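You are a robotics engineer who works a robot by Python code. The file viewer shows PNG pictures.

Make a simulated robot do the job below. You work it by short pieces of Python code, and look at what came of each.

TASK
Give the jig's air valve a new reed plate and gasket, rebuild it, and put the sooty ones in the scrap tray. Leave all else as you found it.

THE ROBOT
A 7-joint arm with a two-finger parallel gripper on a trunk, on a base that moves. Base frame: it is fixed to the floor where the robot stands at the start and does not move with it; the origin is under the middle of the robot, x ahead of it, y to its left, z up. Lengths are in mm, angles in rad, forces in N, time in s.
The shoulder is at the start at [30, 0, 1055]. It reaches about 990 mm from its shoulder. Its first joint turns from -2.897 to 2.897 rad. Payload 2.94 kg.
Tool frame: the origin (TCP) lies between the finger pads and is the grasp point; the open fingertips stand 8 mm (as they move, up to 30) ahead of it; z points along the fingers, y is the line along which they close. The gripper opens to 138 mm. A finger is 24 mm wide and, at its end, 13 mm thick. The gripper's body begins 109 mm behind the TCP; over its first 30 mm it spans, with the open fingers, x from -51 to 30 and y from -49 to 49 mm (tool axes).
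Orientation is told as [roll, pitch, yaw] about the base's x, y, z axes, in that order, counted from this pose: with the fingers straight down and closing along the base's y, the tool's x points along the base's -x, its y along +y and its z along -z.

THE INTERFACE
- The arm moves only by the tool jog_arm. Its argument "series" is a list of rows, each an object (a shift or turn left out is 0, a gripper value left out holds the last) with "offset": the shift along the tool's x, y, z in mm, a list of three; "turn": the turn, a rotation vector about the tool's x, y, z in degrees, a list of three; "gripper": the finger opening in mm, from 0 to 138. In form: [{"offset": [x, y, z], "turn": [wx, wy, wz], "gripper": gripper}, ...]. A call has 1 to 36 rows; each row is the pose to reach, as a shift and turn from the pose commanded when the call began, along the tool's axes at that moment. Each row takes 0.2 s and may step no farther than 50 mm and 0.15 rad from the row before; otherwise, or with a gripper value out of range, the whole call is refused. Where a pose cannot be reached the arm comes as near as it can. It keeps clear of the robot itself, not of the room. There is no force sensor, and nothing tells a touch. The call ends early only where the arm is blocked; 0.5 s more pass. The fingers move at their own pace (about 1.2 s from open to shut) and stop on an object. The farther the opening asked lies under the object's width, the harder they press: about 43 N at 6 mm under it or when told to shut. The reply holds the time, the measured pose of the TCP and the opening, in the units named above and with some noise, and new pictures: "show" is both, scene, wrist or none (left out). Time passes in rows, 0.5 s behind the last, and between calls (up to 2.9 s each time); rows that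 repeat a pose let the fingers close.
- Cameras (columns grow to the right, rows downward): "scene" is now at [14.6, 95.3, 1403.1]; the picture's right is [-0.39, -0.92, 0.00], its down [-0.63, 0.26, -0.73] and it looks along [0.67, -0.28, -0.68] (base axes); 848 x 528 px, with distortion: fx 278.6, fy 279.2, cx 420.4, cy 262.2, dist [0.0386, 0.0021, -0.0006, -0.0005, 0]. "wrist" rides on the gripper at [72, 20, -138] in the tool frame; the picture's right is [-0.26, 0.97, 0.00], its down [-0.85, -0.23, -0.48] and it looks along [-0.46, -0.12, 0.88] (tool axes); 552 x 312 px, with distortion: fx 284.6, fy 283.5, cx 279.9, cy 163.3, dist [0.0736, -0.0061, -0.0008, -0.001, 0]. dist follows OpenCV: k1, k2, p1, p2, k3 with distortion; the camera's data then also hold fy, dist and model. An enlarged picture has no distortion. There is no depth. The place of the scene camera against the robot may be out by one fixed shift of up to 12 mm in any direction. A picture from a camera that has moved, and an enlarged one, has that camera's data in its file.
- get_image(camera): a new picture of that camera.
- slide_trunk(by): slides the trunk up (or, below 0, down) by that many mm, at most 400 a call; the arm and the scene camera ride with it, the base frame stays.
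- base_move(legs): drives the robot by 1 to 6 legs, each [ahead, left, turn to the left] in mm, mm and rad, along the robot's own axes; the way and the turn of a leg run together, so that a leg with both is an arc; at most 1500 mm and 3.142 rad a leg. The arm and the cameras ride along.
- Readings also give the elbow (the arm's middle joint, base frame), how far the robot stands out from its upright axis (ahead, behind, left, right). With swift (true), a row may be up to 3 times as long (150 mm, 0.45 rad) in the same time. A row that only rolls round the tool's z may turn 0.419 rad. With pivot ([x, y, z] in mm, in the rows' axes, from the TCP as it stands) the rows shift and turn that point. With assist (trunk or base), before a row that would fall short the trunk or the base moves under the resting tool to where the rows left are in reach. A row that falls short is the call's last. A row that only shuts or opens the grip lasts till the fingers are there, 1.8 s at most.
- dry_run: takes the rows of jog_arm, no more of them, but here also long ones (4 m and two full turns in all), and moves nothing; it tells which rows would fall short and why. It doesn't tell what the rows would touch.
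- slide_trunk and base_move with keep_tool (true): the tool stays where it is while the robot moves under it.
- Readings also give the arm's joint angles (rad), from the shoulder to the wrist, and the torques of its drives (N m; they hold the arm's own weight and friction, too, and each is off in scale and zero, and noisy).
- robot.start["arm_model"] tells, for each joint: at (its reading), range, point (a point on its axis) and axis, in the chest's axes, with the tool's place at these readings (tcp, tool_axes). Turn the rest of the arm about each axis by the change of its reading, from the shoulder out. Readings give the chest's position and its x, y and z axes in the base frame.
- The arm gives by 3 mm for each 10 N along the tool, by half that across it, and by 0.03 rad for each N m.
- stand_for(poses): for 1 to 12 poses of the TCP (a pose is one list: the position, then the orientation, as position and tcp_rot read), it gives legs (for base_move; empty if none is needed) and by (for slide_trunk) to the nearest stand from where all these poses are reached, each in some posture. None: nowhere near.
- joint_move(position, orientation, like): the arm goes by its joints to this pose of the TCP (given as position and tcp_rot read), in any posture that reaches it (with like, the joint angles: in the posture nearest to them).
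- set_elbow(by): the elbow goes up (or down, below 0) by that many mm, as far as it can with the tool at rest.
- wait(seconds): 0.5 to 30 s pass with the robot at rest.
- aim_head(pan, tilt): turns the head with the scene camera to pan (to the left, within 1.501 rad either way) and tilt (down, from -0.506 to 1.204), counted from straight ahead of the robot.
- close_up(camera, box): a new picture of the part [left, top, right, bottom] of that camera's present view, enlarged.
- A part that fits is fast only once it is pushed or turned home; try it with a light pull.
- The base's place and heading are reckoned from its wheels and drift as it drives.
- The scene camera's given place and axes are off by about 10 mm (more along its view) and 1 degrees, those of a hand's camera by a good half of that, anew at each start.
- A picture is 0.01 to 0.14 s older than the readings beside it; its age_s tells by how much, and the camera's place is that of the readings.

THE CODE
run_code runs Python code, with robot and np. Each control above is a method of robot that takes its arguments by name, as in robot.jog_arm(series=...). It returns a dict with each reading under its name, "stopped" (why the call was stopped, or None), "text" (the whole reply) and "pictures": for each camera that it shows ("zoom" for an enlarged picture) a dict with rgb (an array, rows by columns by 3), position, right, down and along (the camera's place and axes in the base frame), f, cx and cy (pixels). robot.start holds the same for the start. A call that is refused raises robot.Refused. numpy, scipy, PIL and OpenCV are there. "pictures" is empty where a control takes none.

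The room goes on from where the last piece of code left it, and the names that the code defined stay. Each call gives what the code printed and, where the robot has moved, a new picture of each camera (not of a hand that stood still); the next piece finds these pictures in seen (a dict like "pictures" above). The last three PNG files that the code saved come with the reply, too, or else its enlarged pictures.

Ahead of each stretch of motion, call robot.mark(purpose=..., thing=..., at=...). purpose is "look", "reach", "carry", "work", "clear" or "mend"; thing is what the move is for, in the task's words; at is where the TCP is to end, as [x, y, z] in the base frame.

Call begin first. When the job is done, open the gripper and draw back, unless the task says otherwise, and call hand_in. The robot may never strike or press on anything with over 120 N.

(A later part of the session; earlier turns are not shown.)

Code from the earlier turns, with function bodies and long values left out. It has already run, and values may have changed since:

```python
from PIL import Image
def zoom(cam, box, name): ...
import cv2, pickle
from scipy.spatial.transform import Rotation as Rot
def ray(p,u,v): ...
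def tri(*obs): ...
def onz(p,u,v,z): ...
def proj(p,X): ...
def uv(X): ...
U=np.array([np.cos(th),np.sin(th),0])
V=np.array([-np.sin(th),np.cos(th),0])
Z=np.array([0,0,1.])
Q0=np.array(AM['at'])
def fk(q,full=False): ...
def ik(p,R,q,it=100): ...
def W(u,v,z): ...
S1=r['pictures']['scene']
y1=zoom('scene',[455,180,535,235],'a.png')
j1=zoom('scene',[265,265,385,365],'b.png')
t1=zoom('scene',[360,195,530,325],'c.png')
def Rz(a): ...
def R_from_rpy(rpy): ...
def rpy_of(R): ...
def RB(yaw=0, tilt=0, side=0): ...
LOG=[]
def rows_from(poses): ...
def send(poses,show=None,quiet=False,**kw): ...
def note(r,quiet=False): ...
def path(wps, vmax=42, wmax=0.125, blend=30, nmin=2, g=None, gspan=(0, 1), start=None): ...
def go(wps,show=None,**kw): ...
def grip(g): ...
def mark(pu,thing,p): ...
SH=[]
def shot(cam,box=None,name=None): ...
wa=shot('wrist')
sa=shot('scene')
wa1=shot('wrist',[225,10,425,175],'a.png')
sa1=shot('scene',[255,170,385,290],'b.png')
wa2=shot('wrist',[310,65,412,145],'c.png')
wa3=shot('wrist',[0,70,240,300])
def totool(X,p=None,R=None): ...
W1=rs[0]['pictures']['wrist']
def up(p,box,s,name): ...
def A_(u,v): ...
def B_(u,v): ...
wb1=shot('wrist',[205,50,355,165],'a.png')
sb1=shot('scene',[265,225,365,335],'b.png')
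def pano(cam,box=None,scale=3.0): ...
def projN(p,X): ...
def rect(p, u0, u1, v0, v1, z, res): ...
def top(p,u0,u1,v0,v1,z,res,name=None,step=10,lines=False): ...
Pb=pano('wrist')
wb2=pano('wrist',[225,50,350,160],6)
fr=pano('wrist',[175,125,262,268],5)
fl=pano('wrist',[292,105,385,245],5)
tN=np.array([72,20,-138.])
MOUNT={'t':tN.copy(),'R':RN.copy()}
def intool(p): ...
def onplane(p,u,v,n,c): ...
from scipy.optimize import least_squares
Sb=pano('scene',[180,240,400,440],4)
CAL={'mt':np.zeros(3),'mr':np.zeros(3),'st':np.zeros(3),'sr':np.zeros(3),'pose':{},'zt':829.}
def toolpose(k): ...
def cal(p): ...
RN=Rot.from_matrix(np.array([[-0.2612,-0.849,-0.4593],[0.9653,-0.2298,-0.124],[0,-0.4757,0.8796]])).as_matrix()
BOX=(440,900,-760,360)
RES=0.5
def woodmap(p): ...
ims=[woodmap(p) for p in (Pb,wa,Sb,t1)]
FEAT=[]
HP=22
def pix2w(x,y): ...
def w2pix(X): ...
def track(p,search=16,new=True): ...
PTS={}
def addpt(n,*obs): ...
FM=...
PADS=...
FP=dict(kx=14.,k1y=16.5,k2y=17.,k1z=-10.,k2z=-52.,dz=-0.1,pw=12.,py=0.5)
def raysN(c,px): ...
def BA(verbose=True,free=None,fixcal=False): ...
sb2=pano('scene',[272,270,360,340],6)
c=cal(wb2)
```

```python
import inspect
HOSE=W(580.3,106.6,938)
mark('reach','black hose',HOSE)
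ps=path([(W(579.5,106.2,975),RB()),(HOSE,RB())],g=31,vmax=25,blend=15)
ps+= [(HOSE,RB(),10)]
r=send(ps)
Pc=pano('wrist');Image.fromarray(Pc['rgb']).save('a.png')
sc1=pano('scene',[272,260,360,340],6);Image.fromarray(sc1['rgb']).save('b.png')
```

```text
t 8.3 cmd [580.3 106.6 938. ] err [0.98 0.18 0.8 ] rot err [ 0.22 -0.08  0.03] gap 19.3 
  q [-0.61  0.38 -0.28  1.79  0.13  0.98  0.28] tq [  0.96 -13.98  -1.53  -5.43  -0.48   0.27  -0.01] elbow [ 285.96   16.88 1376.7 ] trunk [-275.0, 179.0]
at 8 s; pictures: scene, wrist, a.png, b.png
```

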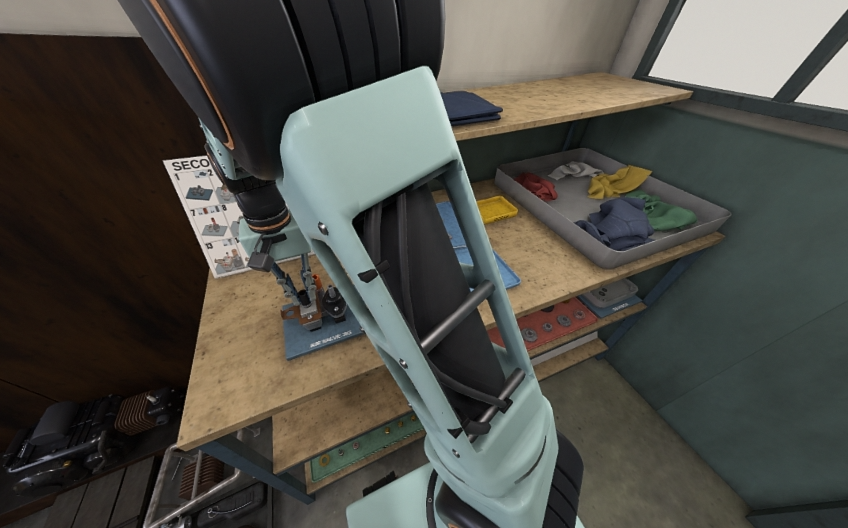

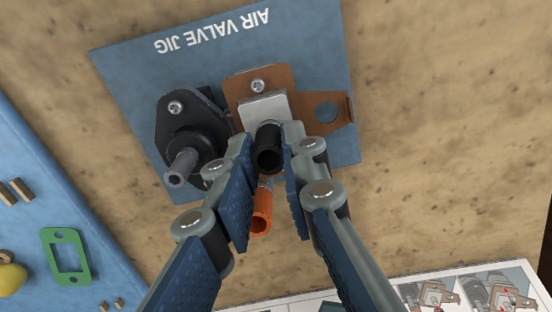

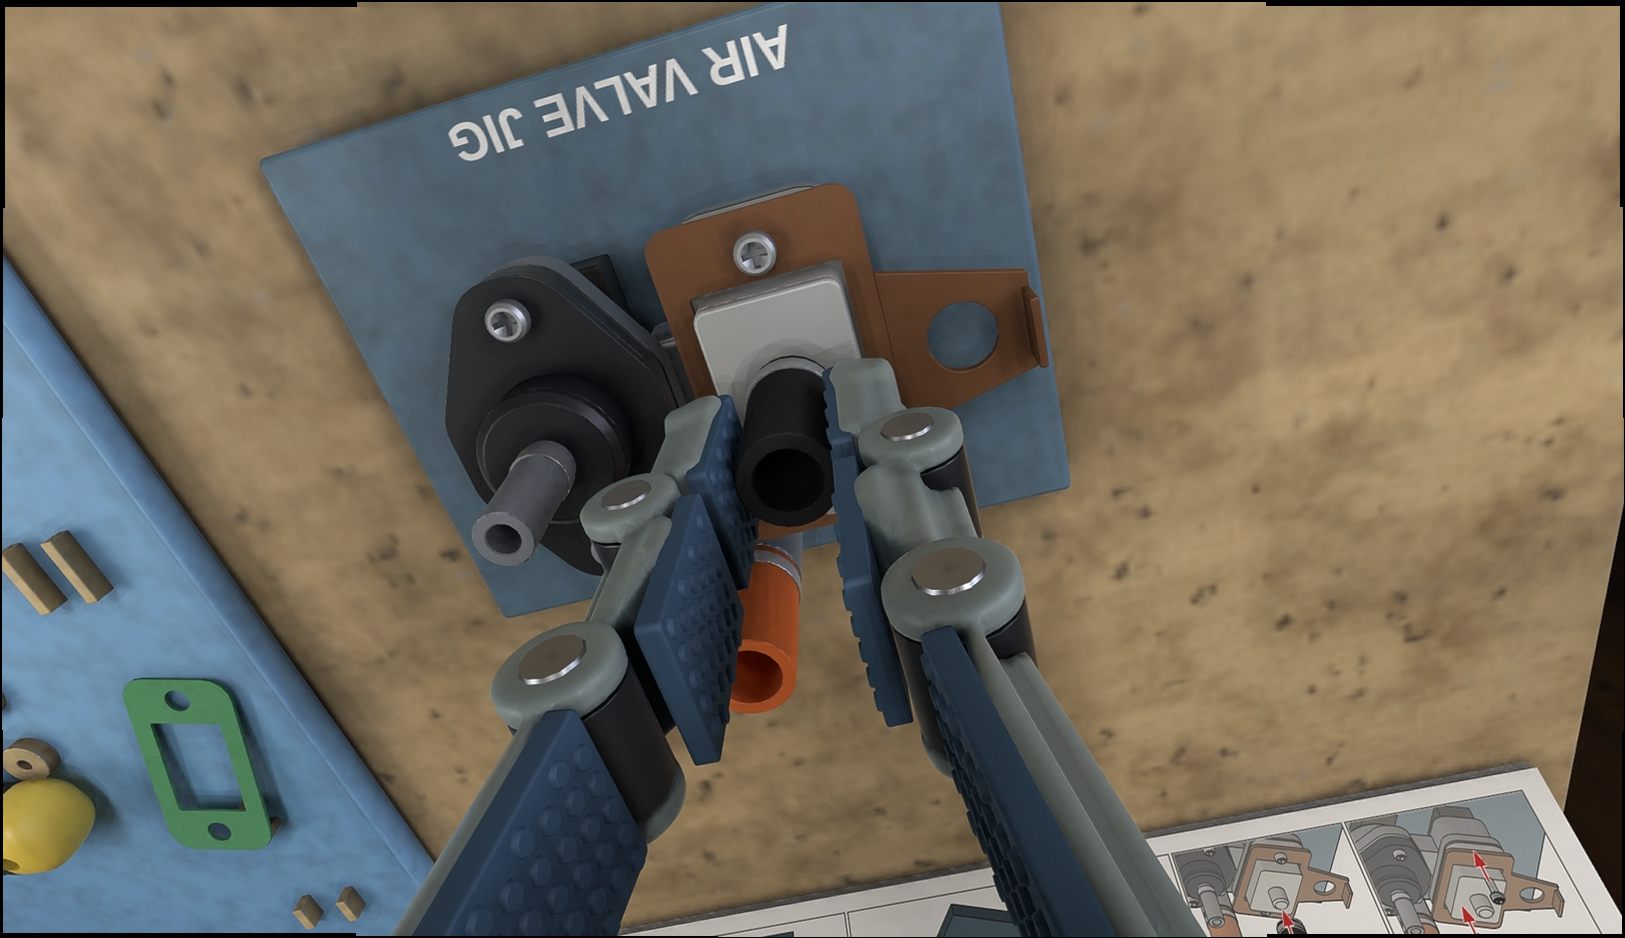

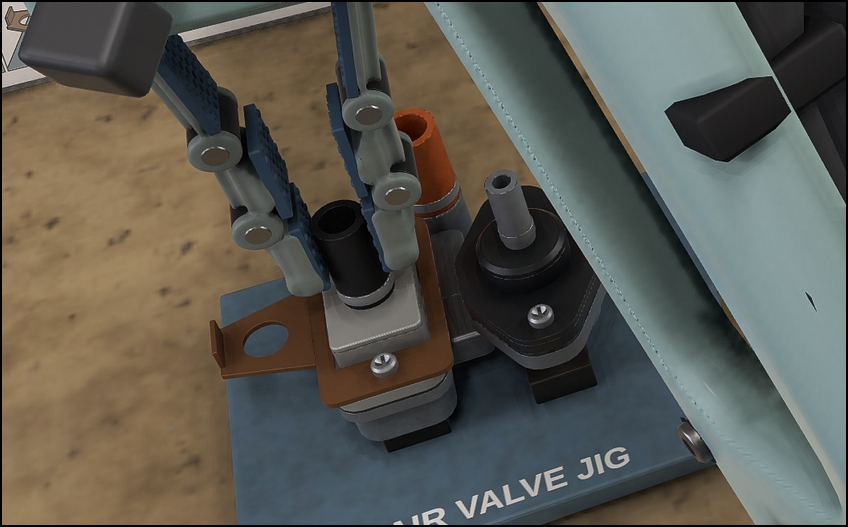

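```python
print(track(Pc,search=12))
FM+=[(Pc,907,426,'k1',1),(Pc,626,494,'k1',-1),(Pc,948,571,'k2',1),(Pc,552,658,'k2',-1),(sc1,258,235,'k1',1),(sc1,396,194,'k1',-1),(sc1,215,156,'k2',1),(sc1,369,114,'k2',-1)]
addpt('screwF',(Pc,755,254));addpt('screwR',(Pc,508,320.5));addpt('hole',(Pc,963,335.5));addpt('hose',(Pc,786,479));addpt('ring4',(Pc,24,765))
PADS[:]=PADS[:4]
inf=BA()
K_HOSE=len(LOG)-1
mark('work','black hose',HOSE+[0,0,30])
r=go([(HOSE+[0,0,30],RB())],vmax=7)
a=shot('scene',[262,250,370,345],'a.png');b=shot('wrist',[200,40,370,190],'b.png')
```

```text
(111, 14)
mount [  67.97   23.43 -139.65] +- [0.85 0.19 5.45] [-0.31  0.1  -0.14] scene [ 3.65 -0.49 -4.86] [ 0.34  0.63 -0.  ] table 828.87 +- 5.49
{'kx': 12.81, 'k1y': 13.43, 'k2y': 14.39, 'k1z': -18.75, 'k2z': -58.44, 'dz': 0.03, 'pw': 11.62, 'py': 0.58}
{'img10': 0.12, 'img0': 0.23, 'img19': 0.15, 'img16': 0.29, 'img21': 0.16, 'img17': 0.24, 'img5': 0.24, 'img2': 0.4, 'img14': 0.1, 'img18': 0.18, 'hose': 0.94, 'screwF': 0.44, 'screwR': 0.58, 'hole': 0.4, 'ring1': 0.51, 'ring2': 0.47, 'ring3': 0.35, 'ring4': 0.46, 'bigpeg': 0.47, 'knuckle': 1.16, 'pads': 1.19, 'prior': 0.48, 'pose': 0.48}
 pose 0 [0.1  0.04 0.16] [-0.03 -0.02 -0.02]
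 pose 1 [-0.19  0.94 -0.98] [-0.09  0.03 -0.07]
 pose 2 [ 0.07 -0.73  0.25] [-0.12  0.16 -0.05]
 pose 3 [ 0.61 -0.46  0.5 ] [ 0.2  -0.05  0.01]
  hose [579.51 106.06 942.83]
  screwF [550.33 106.1  896.01]
  screwR [550.37  50.16 895.06]
  hole [580.1  144.88 893.11]
  ring1 [ 581.57 -219.89  838.13]
  ring2 [ 611.79 -219.89  838.06]
  ring3 [ 641.59 -220.04  838.  ]
  ring4 [ 671.5  -220.08  837.92]
  bigpeg [ 601.38 -290.12  840.  ]
t 10.1 cmd [580.3 106.6 968. ] err [-0.4  -1.28  0.9 ] rot err [ 0.16 -0.06  0.03] gap 19.3 
  q [-0.61  0.34 -0.28  1.75  0.11  1.06  0.29] tq [ -0.04 -13.58  -0.75  -6.41  -0.07   0.14  -0.02] elbow [ 273.21    9.84 1380.2 ] trunk [-275.0, 179.0]
at 10 s; pictures: scene, wrist, a.png, b.png
```

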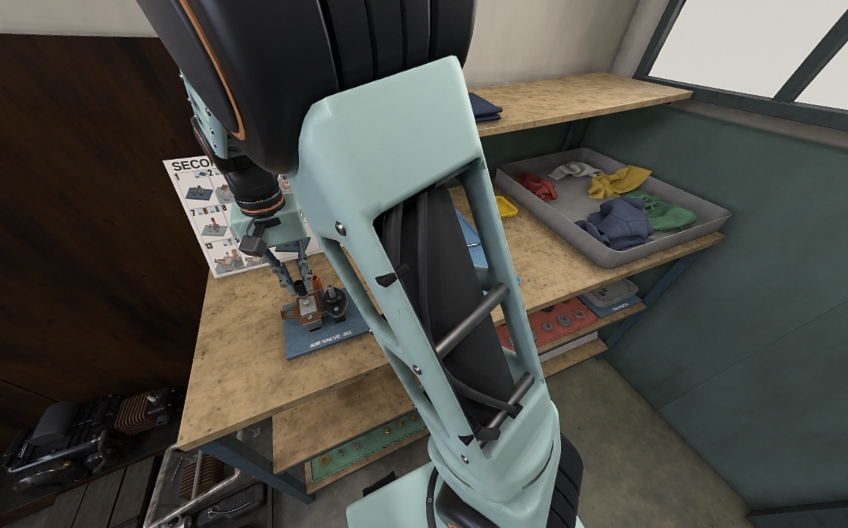

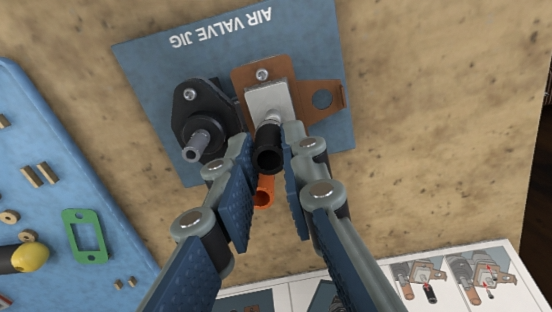

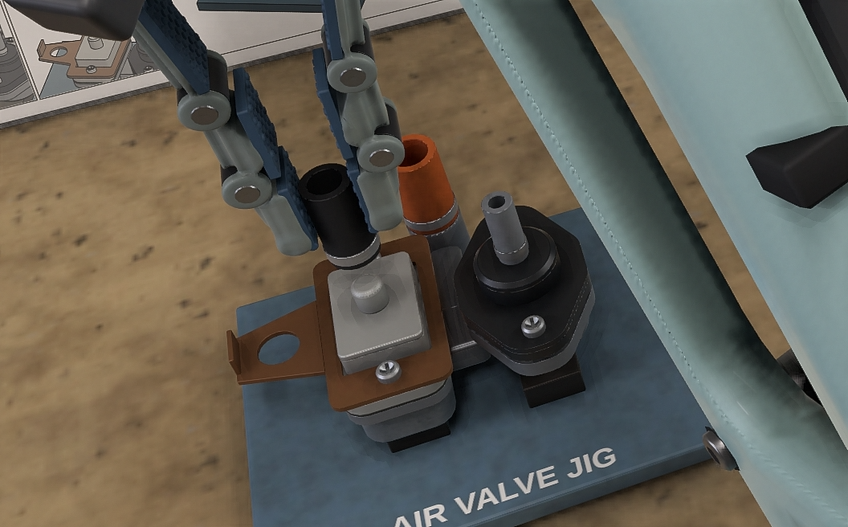

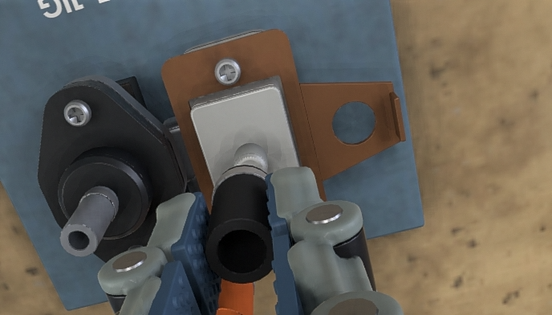

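```python
Pd=pano('wrist');print(track(Pd,search=12))
wd=pano('wrist',[225,45,350,150],6);Image.fromarray(wd['rgb']).save('a.png')
sd_=pano('scene',[275,280,335,340],6);
Image.fromarray(sd_['rgb']).save('b.png')
def epi(obs,zs,pb,name,box=None):
    # draw on pb where the point seen in obs would be at heights zs
    im=pb['rgb'].copy()
    for (pa,u,v) in obs:
        for z in zs:
            x,y=projN(cal(pb),onz(cal(pa),u,v,z));cv2.circle(im,(int(round(x*8)),int(round(y*8))),8,(255,0,0) if z%10 else (255,255,0),-1,cv2.LINE_AA,3)
    Image.fromarray(im).save(name)
def zscan(ps,u0,u1,v0,v1,zs,res=0.15,mask=None):
    # height at which a flat patch agrees best between views
    out=[]
    for z in zs:
        gs=[]
        for p in ps:
            g=cv2.cvtColor(rect(cal(p),u0,u1,v0,v1,z,res),cv2.COLOR_RGB2GRAY).astype(np.float32);g=np.log(g+10);g=cv2.GaussianBlur(g,(0,0),1.5)-cv2.GaussianBlur(g,(0,0),8);g-=g.mean();gs.append(g/np.linalg.norm(g))
        out.append(np.mean([(gs[i]*gs[j]).sum() for i in range(len(gs)) for j in range(i)]))
    i=int(np.argmax(out));return zs[i],round(float(out[i]),2)
print('jig top',zscan([Pb,Pc,Pd,Sb,wa1],505,530,15,130,np.arange(832,848,.25)))
print('bracket top',zscan([wb2,Pc,wd,sb2,wa2],566,592,132,156,np.arange(885,900,.25)))
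```

```text
(129, 1)
jig top (np.float64(843.25), 0.47)
bracket top (np.float64(891.5), 0.33)
at 10 s; pictures: a.png, b.png
```

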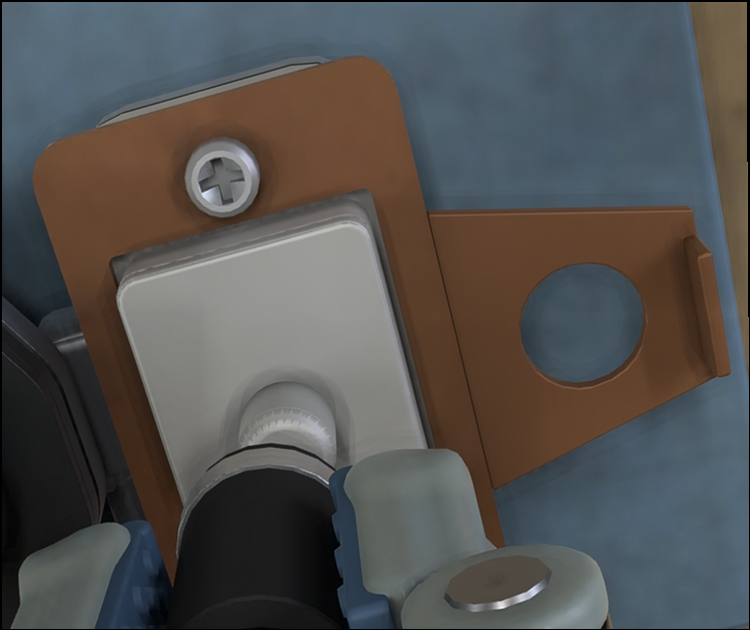

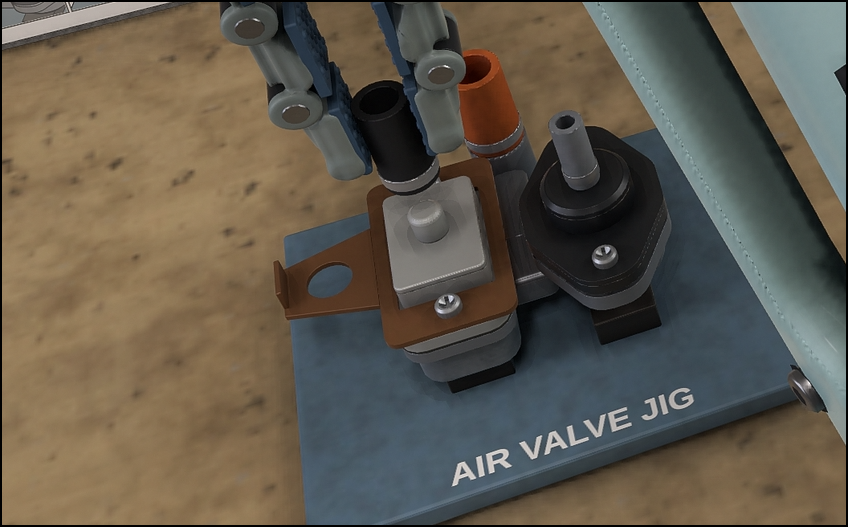

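```python
addpt('screwF',(wd,222,181),(sd_,447.5,302.5));addpt('hole',(wd,583.5,324),(sd_,330,279));addpt('screwR',(sd_,605,254))
src=inspect.getsource(BA) if False else None
inf=BA(verbose=False)
c=cal(sd_)
for z in (900,902,904,906):
    print(z,[uv(onz(c,u,v,z))[:2] for u,v in [(445,279),(428,186)]],[uv(onz(cal(wd),u,v,z))[:2] for u,v in [(240,252)]])
print('hose top',uv(onplane(c,379,100,U,579.3)),'bottom front',uv(onplane(c,417,194,U,579.3-9.2)),'nipple top',uv(onplane(c,425,212,U,580.2)))
print(toolpose(len(LOG)-1)[0]@np.array([U,V,Z]).T)
```

```text
900 [array([557.02, 104.91]), array([603.72, 105.54])] [array([557.94, 106.37])]
902 [array([555.31, 104.59]), array([601.83, 105.22])] [array([557.51, 106.58])]
904 [array([553.61, 104.27]), array([599.93, 104.9 ])] [array([557.08, 106.79])]
906 [array([551.9 , 103.95]), array([598.04, 104.58])] [array([556.65, 107.  ])]
hose top [579.3  104.73 973.22] bottom front [570.1  104.21 933.12] nipple top [580.2  106.03 912.04]
[580.89 105.01 968.85]
at 10 s; pictures: none, as the robot has not moved
```

```python
HP_=W(560,-360,890)
ps=path([(W(565,95,1000),RB(5)),(W(555,-150,985),RB(50)),(W(560,-350,930),RB(90)),(HP_,RB(90))],blend=60)
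print(len(ps),robot.dry_run(series=rows_from(ps))['text'])
mark('carry','black hose',W(560,-360,867))
r=send(ps)
Pe=pano('wrist');Image.fromarray(Pe['rgb']).save('a.png')
```

```text
16 every row is in reach
t 13.8 cmd [ 560. -360.  890.] err [ 0.37 -0.27  0.6 ] rot err [-0.01  0.13 -0.07] gap 19.3 
  q [ 0.34  0.55 -0.35  1.7   0.22  0.93 -2.35] tq [  0.16 -15.17  -1.29  -5.7    0.01  -0.01  -0.01] elbow [ 339.42 -154.18 1345.6 ] trunk [-275.0, 179.0]
at 14 s; pictures: scene, wrist, a.png
```

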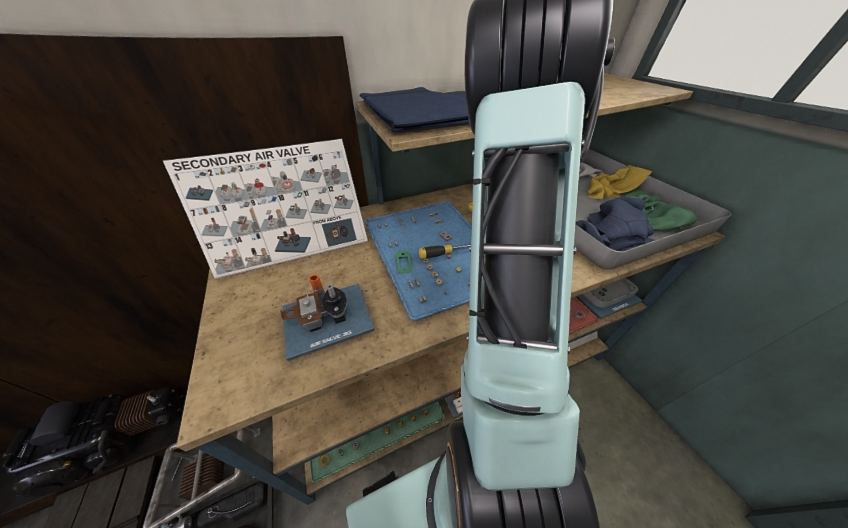

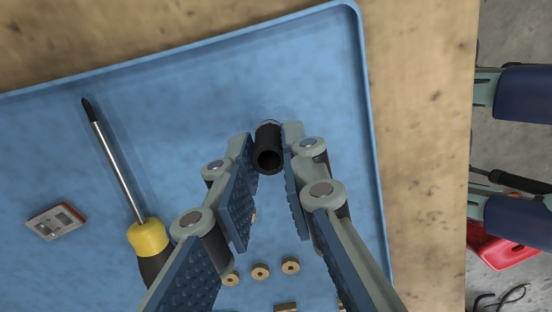

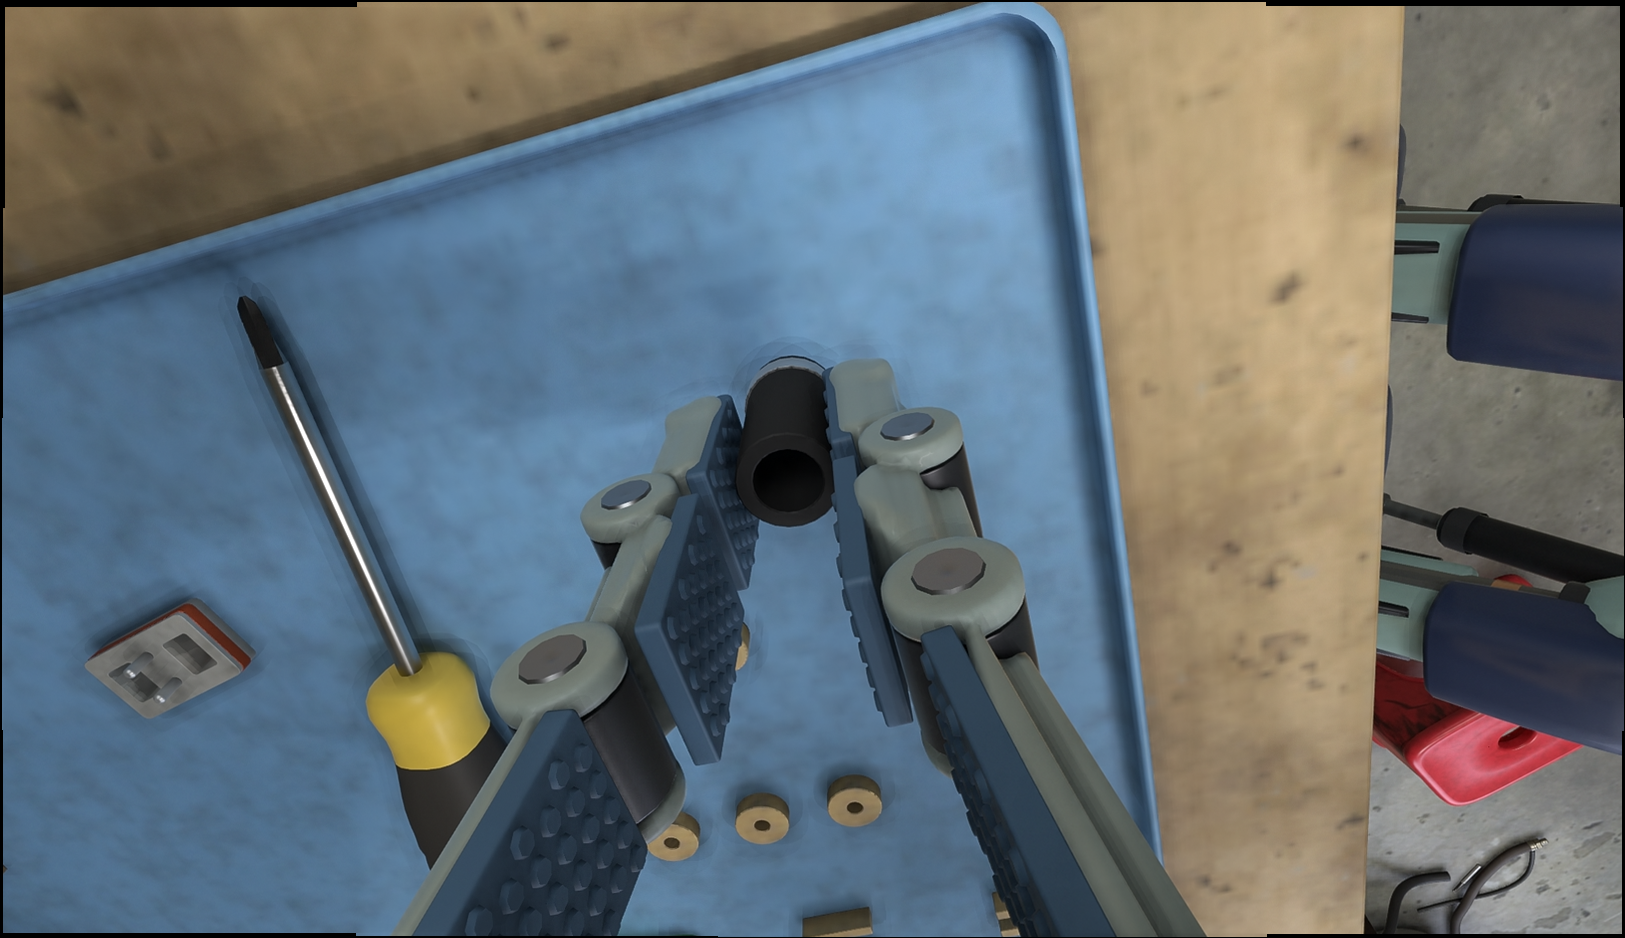

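```python
print(track(Pe,search=14))
addpt('ring1',(Pe,855,807));addpt('ring2',(Pe,763,825.5));addpt('ring3',(Pe,672,843))
# finger marks: keep only what must hold at every opening (same x, mirrored y, same z)
FMS={}
for p,u,v,n,sd in FM: FMS.setdefault((p['log'],n),[]).append((p,u,v,sd))
def BA(verbose=True,free=None,fixcal=False,showpts=True):
    feats=[F for F in FEAT if len(F['obs'])>=2];byimg={}
    for i,F in enumerate(feats):
        for s,px in F['obs'].items(): byimg.setdefault(s,[]).append((i,px))
    byimg={s:(np.array([a for a,b in l]),raysN(SH[s],[b for a,b in l])) for s,l in byimg.items()}
    pobs={n:{s:raysN(SH[s],[px])[0] for s,px in o.items()} for n,o in PTS.items() if len(o)>=2}
    fobs={k:[(p['id'],raysN(p,[(u,v)])[0],sd) for p,u,v,sd in l] for k,l in FMS.items()}
    ids=set(byimg)|{s for o in pobs.values() for s in o}|{f[0] for l in fobs.values() for f in l}
    st=sorted({SH[s]['log'] for s in ids if SH[s]['cam']=='wrist'}|{k[0] for k in FMS})
    if free is not None: st=[k for k in st if k in free]
    for k in st:
        if k not in CAL['pose']:
            tp,tR=toolpose(k);CAL['pose'][k]=np.r_[tp-LOG[k]['p'],Rot.from_matrix(tR@LOG[k]['R'].T).as_rotvec()]
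    g0=np.r_[CAL['mt'],CAL['mr']*300,CAL['st'],CAL['sr']*300,CAL['zt'],FP['kx'],FP['py']]
    sc=np.array([1,1,1,300,300,300.]);x0=np.concatenate(([] if fixcal else [g0])+[CAL['pose'][k]*sc for k in st])
    def setx(x):
        if fixcal: x=np.r_[g0,x]
        CAL['mt'],CAL['mr'],CAL['st'],CAL['sr'],CAL['zt']=x[0:3].copy(),x[3:6]/300,x[6:9].copy(),x[9:12]/300,x[12]
        MOUNT['t']=tN+CAL['mt'];MOUNT['R']=Rot.from_rotvec(CAL['mr']).as_matrix()@RN;FP['kx'],FP['py']=x[13:15]
        for i,k in enumerate(st): CAL['pose'][k]=x[15+6*i:21+6*i]/sc
    info={}
    def sig(s): return (0.25/SH[s]['f']+ 0.0002)*(1 if SH[s]['cam']=='wrist' else 1.3)
    def res(x):
        setx(x);C={}
        for s in ids:
            c=cal(SH[s]);C[s]=(c['position'],np.array([c['right'],c['down'],c['along']]).T)
        def rp(s,X,d):
            q=(X-C[s][0])@C[s][1];return ((q[...,:2]/q[...,2:]-d[...,:2])/sig(s)).ravel()
        acc=np.zeros((len(feats),3));ws=np.zeros(len(feats));out={}
        for s,(ix,d) in byimg.items():
            D=d@C[s][1].T;t=(CAL['zt']-C[s][0][2])/D[:,2];w=1/(sig(s)*t)**2;acc[ix]+=(C[s][0]+D*t[:,None])*w[:,None];ws[ix]+=w
        X=acc/ws[:,None];info['X']=X
        for s,(ix,d) in byimg.items(): out['img%d'%s]=rp(s,X[ix],d)
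        for n,o in pobs.items():
            A=np.zeros((3,3));b=np.zeros(3)
            for s,d in o.items():
                D=C[s][1]@d;D/=np.linalg.norm(D);M=(np.eye(3)-np.outer(D,D))*(1 if SH[s]['cam']=='wrist' else 0.3)*min(1,SH[s]['f']/800)**2;A+=M;b+=M@C[s][0]
            P=np.linalg.solve(A,b);info[n]=P;out[n]=np.concatenate([rp(s,P,d) for s,d in o.items()])*0.5
        e=[]
        for (k,n),l in fobs.items():
            tp,tR=toolpose(k);A=np.zeros((3,3));b=np.zeros(3)
            for s,d,sd in l:
                m=np.array([1,sd,1.]);D=m*(tR.T@C[s][1]@d);D/=np.linalg.norm(D);M=(np.eye(3)-np.outer(D,D))*(1 if SH[s]['cam']=='wrist' else 0.1);A+=M;b+=M@(m*(tR.T@(C[s][0]-tp)))
            yz=np.linalg.solve(A[1:,1:],b[1:]-A[1:,0]*FP['kx']);info[(k,n)]=yz
            for s,d,sd in l: e.append(rp(s,tp+tR@np.array([FP['kx'],sd*yz[0],yz[1]]),d)*0.4)
        out['knuckle']=np.concatenate(e)
        out['pads']=np.array([(onplane(intool(p),u,v,[0,1,0],-LOG[p['log']]['gap']/2-FP['py']+(0.45 if i<2 else -0.45))[0]-sx*11.6)/0.6 for i,(p,u,v,sx) in enumerate(PADS)])
        out['prior']=np.r_[CAL['mt']/6,CAL['mr']/0.012,CAL['st']/12,CAL['sr']/0.02,(FP['py']-0.5)/0.5]
        e=[]
        for k in st:
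            L=LOG[k];d=CAL['pose'][k];w=L.get('load',1)
            e+= [d[:3]/(1.0*w),d[3:]/(0.005*w),(d[:3]-(L['pm']-L['p']))/0.5,(d[3:]-Rot.from_matrix(L['Rm']@L['R'].T).as_rotvec())/0.0012]
        out['pose']=np.concatenate(e);info['out']=out
        return np.concatenate(list(out.values()))
    so=least_squares(res,x0,loss='soft_l1',f_scale=2,max_nfev=25);res(so.x)
    for F,X in zip(feats,info['X']): F['X']=X
    for F in FEAT:
        if len(F['obs'])==1:
            s,px=next(iter(F['obs'].items()));F['X']=onz(cal(SH[s]),*px,CAL['zt'])
    if verbose:
        sd=np.sqrt(np.diag(np.linalg.pinv(so.jac.T@so.jac)))
        if not fixcal:
            print('mount',MOUNT['t'],'+-',sd[:3],np.degrees(CAL['mr']),'scene',CAL['st'],np.degrees(CAL['sr']),'table %.2f +- %.2f'%(CAL['zt'],sd[12]),'kx %.2f py %.2f'%(FP['kx'],FP['py']))
            print({k:round(float(np.sqrt(np.mean(v**2))),2) for k,v in info['out'].items()})
            print({k:info[k] for k in fobs})
        for k in st[-6:]: print(' pose',k,uv(CAL['pose'][k][:3]),np.degrees(CAL['pose'][k][3:]))
        if showpts:
            for n in pobs: print(' ',n,uv(info[n]))
    return info
inf=BA()
print('floor',zscan([Pe,t1,wa3],520,640,-400,-370,np.arange(825,838,.25),res=0.5),zscan([Pe,t1],720,800,-420,-370,np.arange(825,838,.25),res=0.5),zscan([Pe,t1,wa3],610,650,-400,-310,np.arange(825,838,.25),res=0.5))
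we=pano('wrist',[215,250,315,312],6);Image.fromarray(we['rgb']).save('a.png')
we2=pano('wrist',[15,190,100,250],6);Image.fromarray(we2['rgb']).save('b.png')
we3=pano('wrist',[60,85,130,150],6);Image.fromarray(we3['rgb']).save('c.png')
```

```text
(6, 7)
mount [  68.64   23.6  -139.61] +- [0.53 0.15 5.45] [-0.29  0.11 -0.2 ] scene [ 2.57 -0.76 -5.  ] [0.36 0.62 0.09] table 828.87 +- 5.47 kx 13.13 py 0.80
{'img10': 0.22, 'img0': 0.47, 'img19': 0.23, 'img16': 0.47, 'img21': 0.31, 'img25': 0.33, 'img17': 0.36, 'img5': 0.57, 'img28': 0.13, 'img2': 0.82, 'img14': 0.14, 'img18': 0.27, 'hose': 1.32, 'screwF': 0.59, 'screwR': 0.85, 'hole': 0.68, 'ring1': 0.43, 'ring2': 0.44, 'ring3': 0.38, 'ring4': 0.5, 'bigpeg': 0.46, 'knuckle': 0.47, 'pads': 0.16, 'prior': 0.39, 'pose': 0.62}
{(2, 'k1'): array([ 34.01, -17.81]), (2, 'k2'): array([ 35.01, -57.71]), (1, 'k1'): array([ 39.07, -17.85]), (1, 'k2'): array([ 40.14, -57.88]), (3, 'k1'): array([ 22.71, -18.8 ]), (3, 'k2'): array([ 23.71, -58.77])}
 pose 0 [0.19 0.15 0.23] [-0.02 -0.04 -0.  ]
 pose 1 [-0.4   1.01 -0.97] [-0.06  0.02 -0.06]
 pose 2 [-0.24 -0.37  0.34] [-0.14  0.17 -0.05]
 pose 3 [ 0.23 -0.2   0.55] [ 0.19 -0.07  0.01]
 pose 4 [ 0.61 -1.54  0.99] [ 0.09 -0.   -0.01]
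 pose 5 [ 0.18 -0.46 -0.03] [-0.04  0.13 -0.04]
  hose [578.66 106.47 942.48]
  screwF [549.45 106.42 895.55]
  screwR [549.49  50.42 894.84]
  hole [579.31 145.43 892.18]
  ring1 [ 581.11 -219.37  838.44]
  ring2 [ 611.07 -219.12  838.45]
  ring3 [ 641.06 -219.29  838.5 ]
  ring4 [ 670.74 -219.29  838.51]
  bigpeg [ 600.92 -289.49  840.57]
floor (np.float64(832.5), 0.24) (np.float64(831.25), 0.12) (np.float64(832.5), 0.39)
at 14 s; pictures: a.png, b.png, c.png
```

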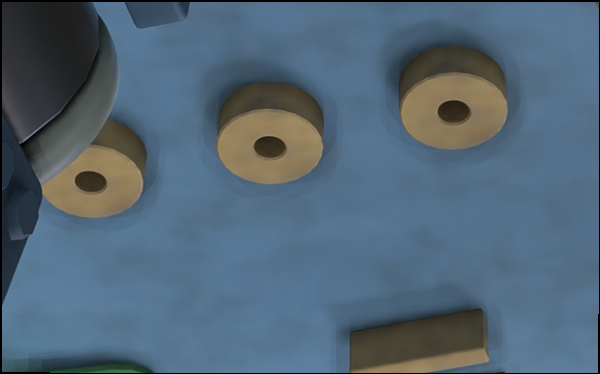

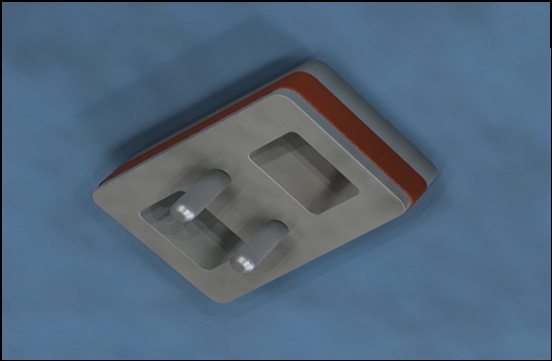

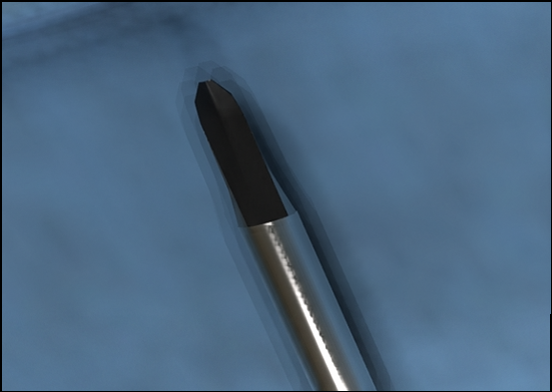

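```python
HSET=W(560,-360,867.3)
ps=path([(HSET,RB(90))],vmax=9)
mark('carry','black hose',HSET)
r=send(ps)
k=shot('wrist',[225,100,325,190])
mark('clear','black hose',HSET+[0,0,70])
ps=[(HSET,RB(90),36)]+path([(W(560,-360,915),RB(90)),(W(600,-345,950),RB(88))],blend=25,g=52,gspan=(0.5,1))
r=send(ps)
Pf=pano('wrist');Image.fromarray(Pf['rgb']).save('a.png')
```

```text
t 15.0 cmd [ 560.  -360.   867.3] err [ 0.52 -0.1   1.6 ] rot err [-0.05  0.02 -0.07] gap 19.3 
  q [ 0.35  0.58 -0.34  1.72  0.24  0.88 -2.36] tq [  0.49 -13.51  -1.25  -4.37  -0.09  -0.12  -0.01] elbow [ 349.87 -160.89 1336.6 ] trunk [-275.0, 179.0]
t 17.0 cmd [ 600. -345.  950.] err [0.89 0.28 0.2 ] rot err [-0.13 -0.01  0.04] gap 52.0 
  q [ 0.3   0.53 -0.34  1.53  0.19  1.1  -2.22] tq [  0.29 -15.56  -1.18  -5.8   -0.01  -0.01  -0.03] elbow [ 342.34 -145.33 1346.1 ] trunk [-275.0, 179.0]
at 17 s; pictures: scene, wrist, a.png
```

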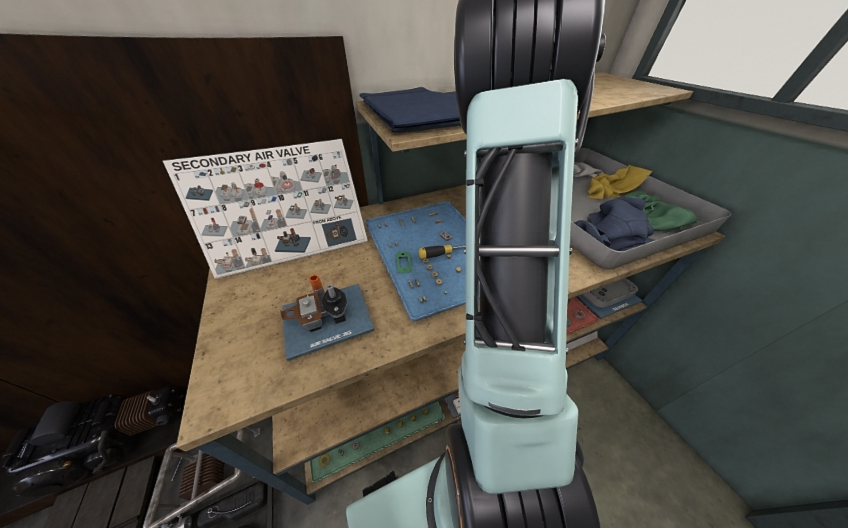

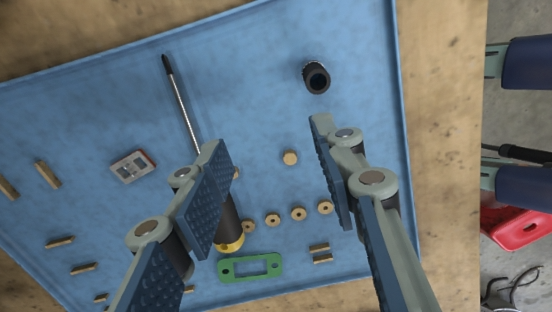

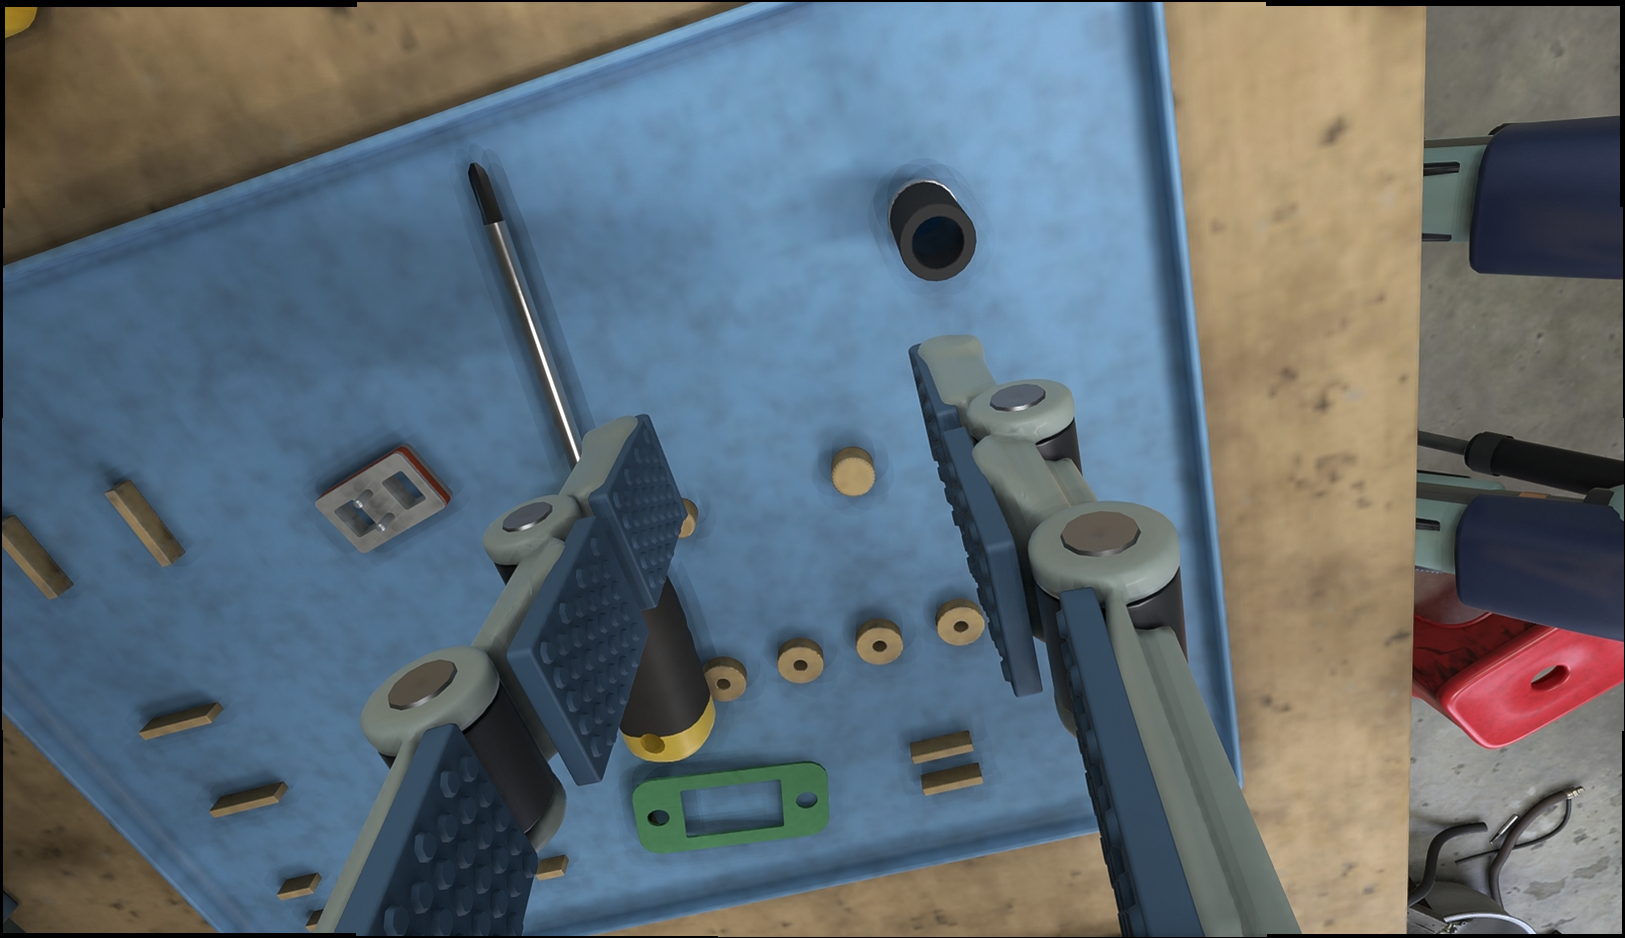

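```python
print(track(Pf,search=10))
addpt('ring1',(Pf,961,626));addpt('ring2',(Pf,879.5,645.5));addpt('ring3',(Pf,800.5,665));addpt('ring4',(Pf,723.5,684));addpt('bigpeg',(Pf,853,476))
addpt('ring1',(we,454,111));addpt('ring2',(we,269.5,147));addpt('ring3',(we,90.5,181.5))
addpt('sdtip',(we3,209,81),(Pf,475,163),(t1,574,197))
addpt('gh1',(Pf,806.5,800),(Pc,177,700.5),(Pb,302,606));addpt('gh2',(Pf,658.5,817),(Pc,219.5,831),(Pb,330.5,722))
FMS[(len(LOG)-1,'k1')]=[(Pf,1017,397,1),(Pf,527,516,-1)];FMS[(len(LOG)-1,'k2')]=[(Pf,1101,533,1),(Pf,422,683,-1)]
inf=BA()
wf_g=pano('wrist',[205,240,300,300],6);wf_p=pano('wrist',[90,140,175,200],6);wf_r=pano('wrist',[290,235,360,285],6)
ims=[top(cal(p),650,740,-420,-190,845,0.25) for p in (Pb,Pe,Pf,t1)]
Image.fromarray(np.vstack(ims)).save('a.png')
```

```text
(15, 1)
mount [  68.94   23.54 -139.31] +- [0.49 0.14 5.44] [-0.29  0.09 -0.26] scene [ 2.46 -1.03 -5.57] [0.35 0.6  0.15] table 829.08 +- 5.46 kx 13.39 py 0.89
{'img10': 0.23, 'img0': 0.47, 'img19': 0.23, 'img16': 0.47, 'img21': 0.32, 'img25': 0.33, 'img17': 0.37, 'img33': 0.45, 'img5': 0.58, 'img28': 0.27, 'img2': 0.82, 'img14': 0.14, 'img18': 0.36, 'hose': 1.33, 'screwF': 0.6, 'screwR': 0.84, 'hole': 0.68, 'ring1': 0.43, 'ring2': 0.48, 'ring3': 0.3, 'ring4': 0.47, 'bigpeg': 0.42, 'sdtip': 0.37, 'gh1': 0.22, 'gh2': 0.48, 'knuckle': 0.46, 'pads': 0.23, 'prior': 0.42, 'pose': 0.79}
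{(2, 'k1'): array([ 33.99, -17.61]), (2, 'k2'): array([ 35.  , -57.46]), (1, 'k1'): array([ 39.06, -17.61]), (1, 'k2'): array([ 40.1 , -57.64]), (3, 'k1'): array([ 22.7 , -18.59]), (3, 'k2'): array([ 23.7 , -58.51]), (7, 'k1'): array([ 39.76, -17.82]), (7, 'k2'): array([ 40.83, -57.75])}
 pose 1 [-0.37  1.09 -0.86] [-0.07  0.02 -0.08]
 pose 2 [-0.28 -0.34  0.51] [-0.14  0.17 -0.06]
 pose 3 [ 0.22 -0.16  0.79] [ 0.19 -0.06  0.  ]
 pose 4 [ 0.58 -1.5   1.2 ] [ 0.08 -0.   -0.02]
 pose 5 [ 0.25  0.37 -0.  ] [ 0.01  0.12 -0.02]
 pose 7 [ 0.3  -1.25 -0.79] [-0.18 -0.    0.06]
  hose [578.35 106.54 942.59]
  screwF [549.21 106.46 895.67]
  screwR [549.29  50.52 894.97]
  hole [579.01 145.46 892.33]
  ring1 [ 580.95 -218.93  838.7 ]
  ring2 [ 610.96 -218.74  838.63]
  ring3 [ 640.88 -218.8   838.74]
  ring4 [ 670.65 -218.71  838.87]
  bigpeg [ 600.98 -288.98  840.82]
  sdtip [ 673.64 -409.7   837.89]
  gh1 [ 660.26 -149.02  835.8 ]
  gh2 [ 717.9  -164.44  842.81]
at 17 s; pictures: a.png
```

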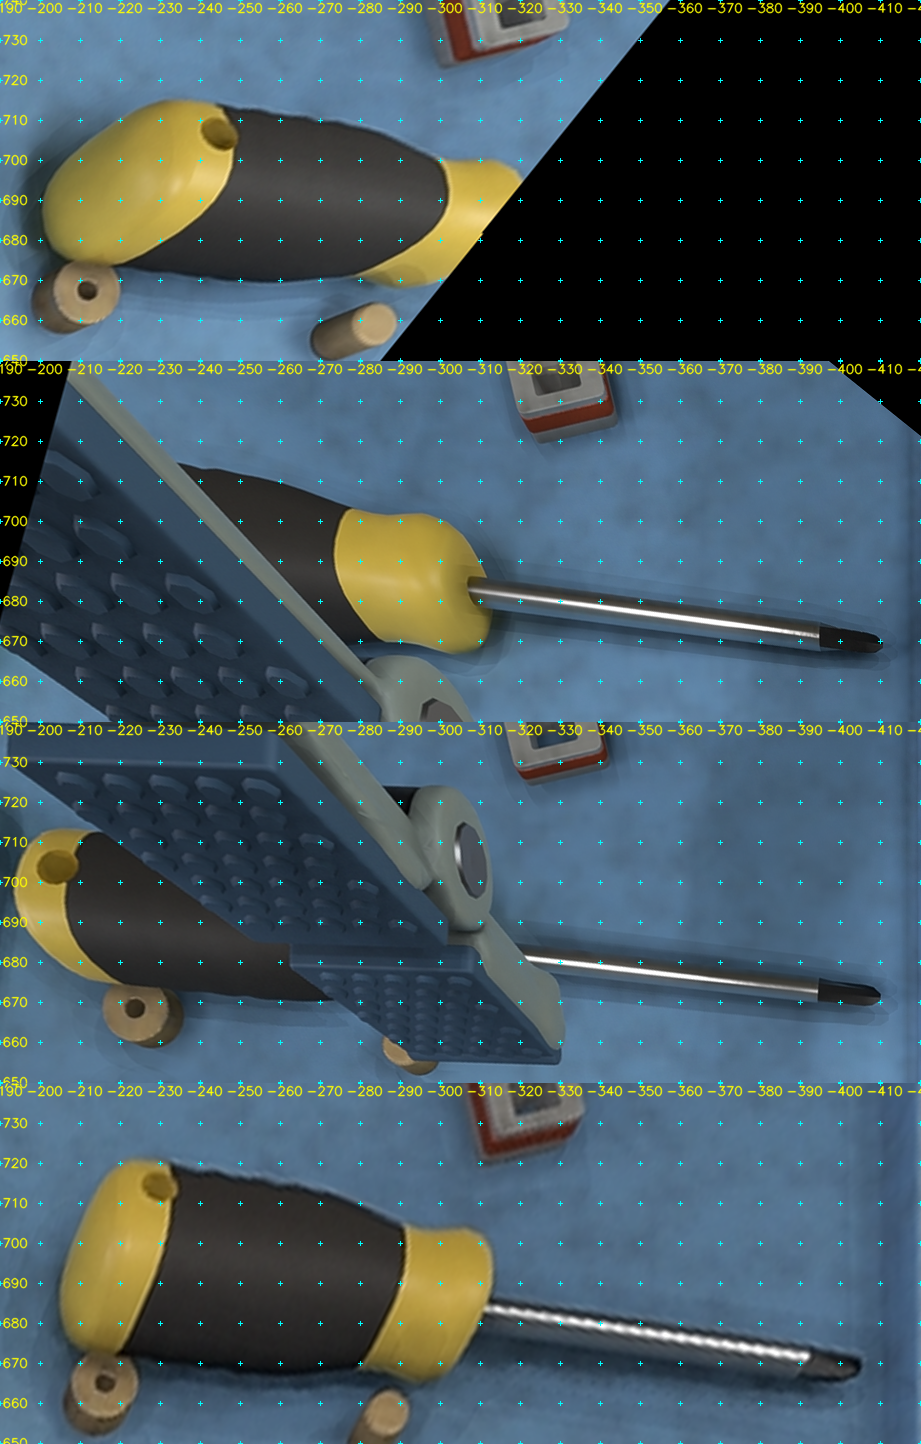

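```python
def edges(p,vs,side):
    c=cal(p);im=rect(c,650,740,-420,-190,845,0.25).astype(np.float32);im=cv2.GaussianBlur(im,(0,0),1)
    bl=(im[...,2]-im[...,0]);out=[]
    for v in vs:
        x=int((-190-v)/0.25);uc=693.5+(v+210)*0.1;y=int((740-uc)/0.25)
        if v<-315: y=y-30+int(np.argmin(bl[y-30:y+30,x]))
        st=-1 if side>0 else 1
        while 0<y<bl.shape[0]-1 and bl[y,x]<28: y+=st
        out.append(ray(c,*projN(c,W(740-y*0.25,v,845))))
    return out
sil=[]
for p,vs,sd in [(Pb,range(-250,-290,-5),1),(Pb,range(-228,-275,-5),-1),(Pe,range(-243,-295,-5),1),(Pe,range(-290,-303,-4),-1),(Pf,range(-232,-268,-5),-1),(t1,range(-236,-300,-5),1),(t1,range(-226,-280,-5),-1),(wa3,range(-255,-295,-5),1),(wa3,range(-240,-275,-5),-1)]:
    sil+=[(o,d,0) for o,d in edges(p,vs,sd)]
for p in (Pe,Pf,t1,wa3):
    for sd in (1,-1): sil+=[(o,d,1) for o,d in edges(p,range(-330,-390,-10),sd)]
T0=inf['sdtip'];kn=np.array([100,110,120,130,140,150,160,170,180,195.])
def sdres(x,full=False):
    T=T0+x[0]*U+x[1]*Z;a=V+x[2]*U+x[3]*Z;a/=np.linalg.norm(a);out=[];ss=[]
    for o,d,k in sil:
        n=np.cross(a,d);n/=np.linalg.norm(n);dist=abs((o-T)@n);s=np.linalg.lstsq(np.c_[a,-d],o-T,rcond=None)[0][0];ss.append((s,dist))
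        out.append(dist-(x[4] if k else np.interp(s,kn,x[5:])))
    if full:return T,a,np.array(ss)
    return np.r_[out,np.diff(x[5:],2)*0.1,x[:2]*1.0]
so=least_squares(sdres,np.r_[0,0,.1,.07,3,np.full(len(kn),16.)],loss='soft_l1',f_scale=0.3)
SDT,SDA,ss=sdres(so.x,True);print(uv(SDT),uv(SDA)*100,so.x[4:],np.std(so.fun))
print('yaw',np.degrees(np.arctan2(SDA@U,SDA@V)),'pitch',np.degrees(np.arcsin(SDA[2])))
for s in (100,150,170,200): print(s,uv(SDT+s*SDA))
Image.fromarray(wf_g['rgb']).save('a.png');Image.fromarray(wf_p['rgb']).save('b.png');Image.fromarray(wf_r['rgb']).save('c.png')
```

```text
[ 674.88 -409.7   838.54] [ 8.81 99.49  4.82] [ 2.69 15.6  14.47 13.35 13.95 15.83 16.76 16.74 17.19 19.71 21.19] 4.205773332765245
yaw 5.059576369914114 pitch 2.7639486111539697
100 [ 683.69 -310.21  843.36]
150 [ 688.1  -260.46  845.77]
170 [ 689.86 -240.56  846.74]
200 [ 692.5  -210.71  848.18]
at 17 s; pictures: a.png, b.png, c.png
```

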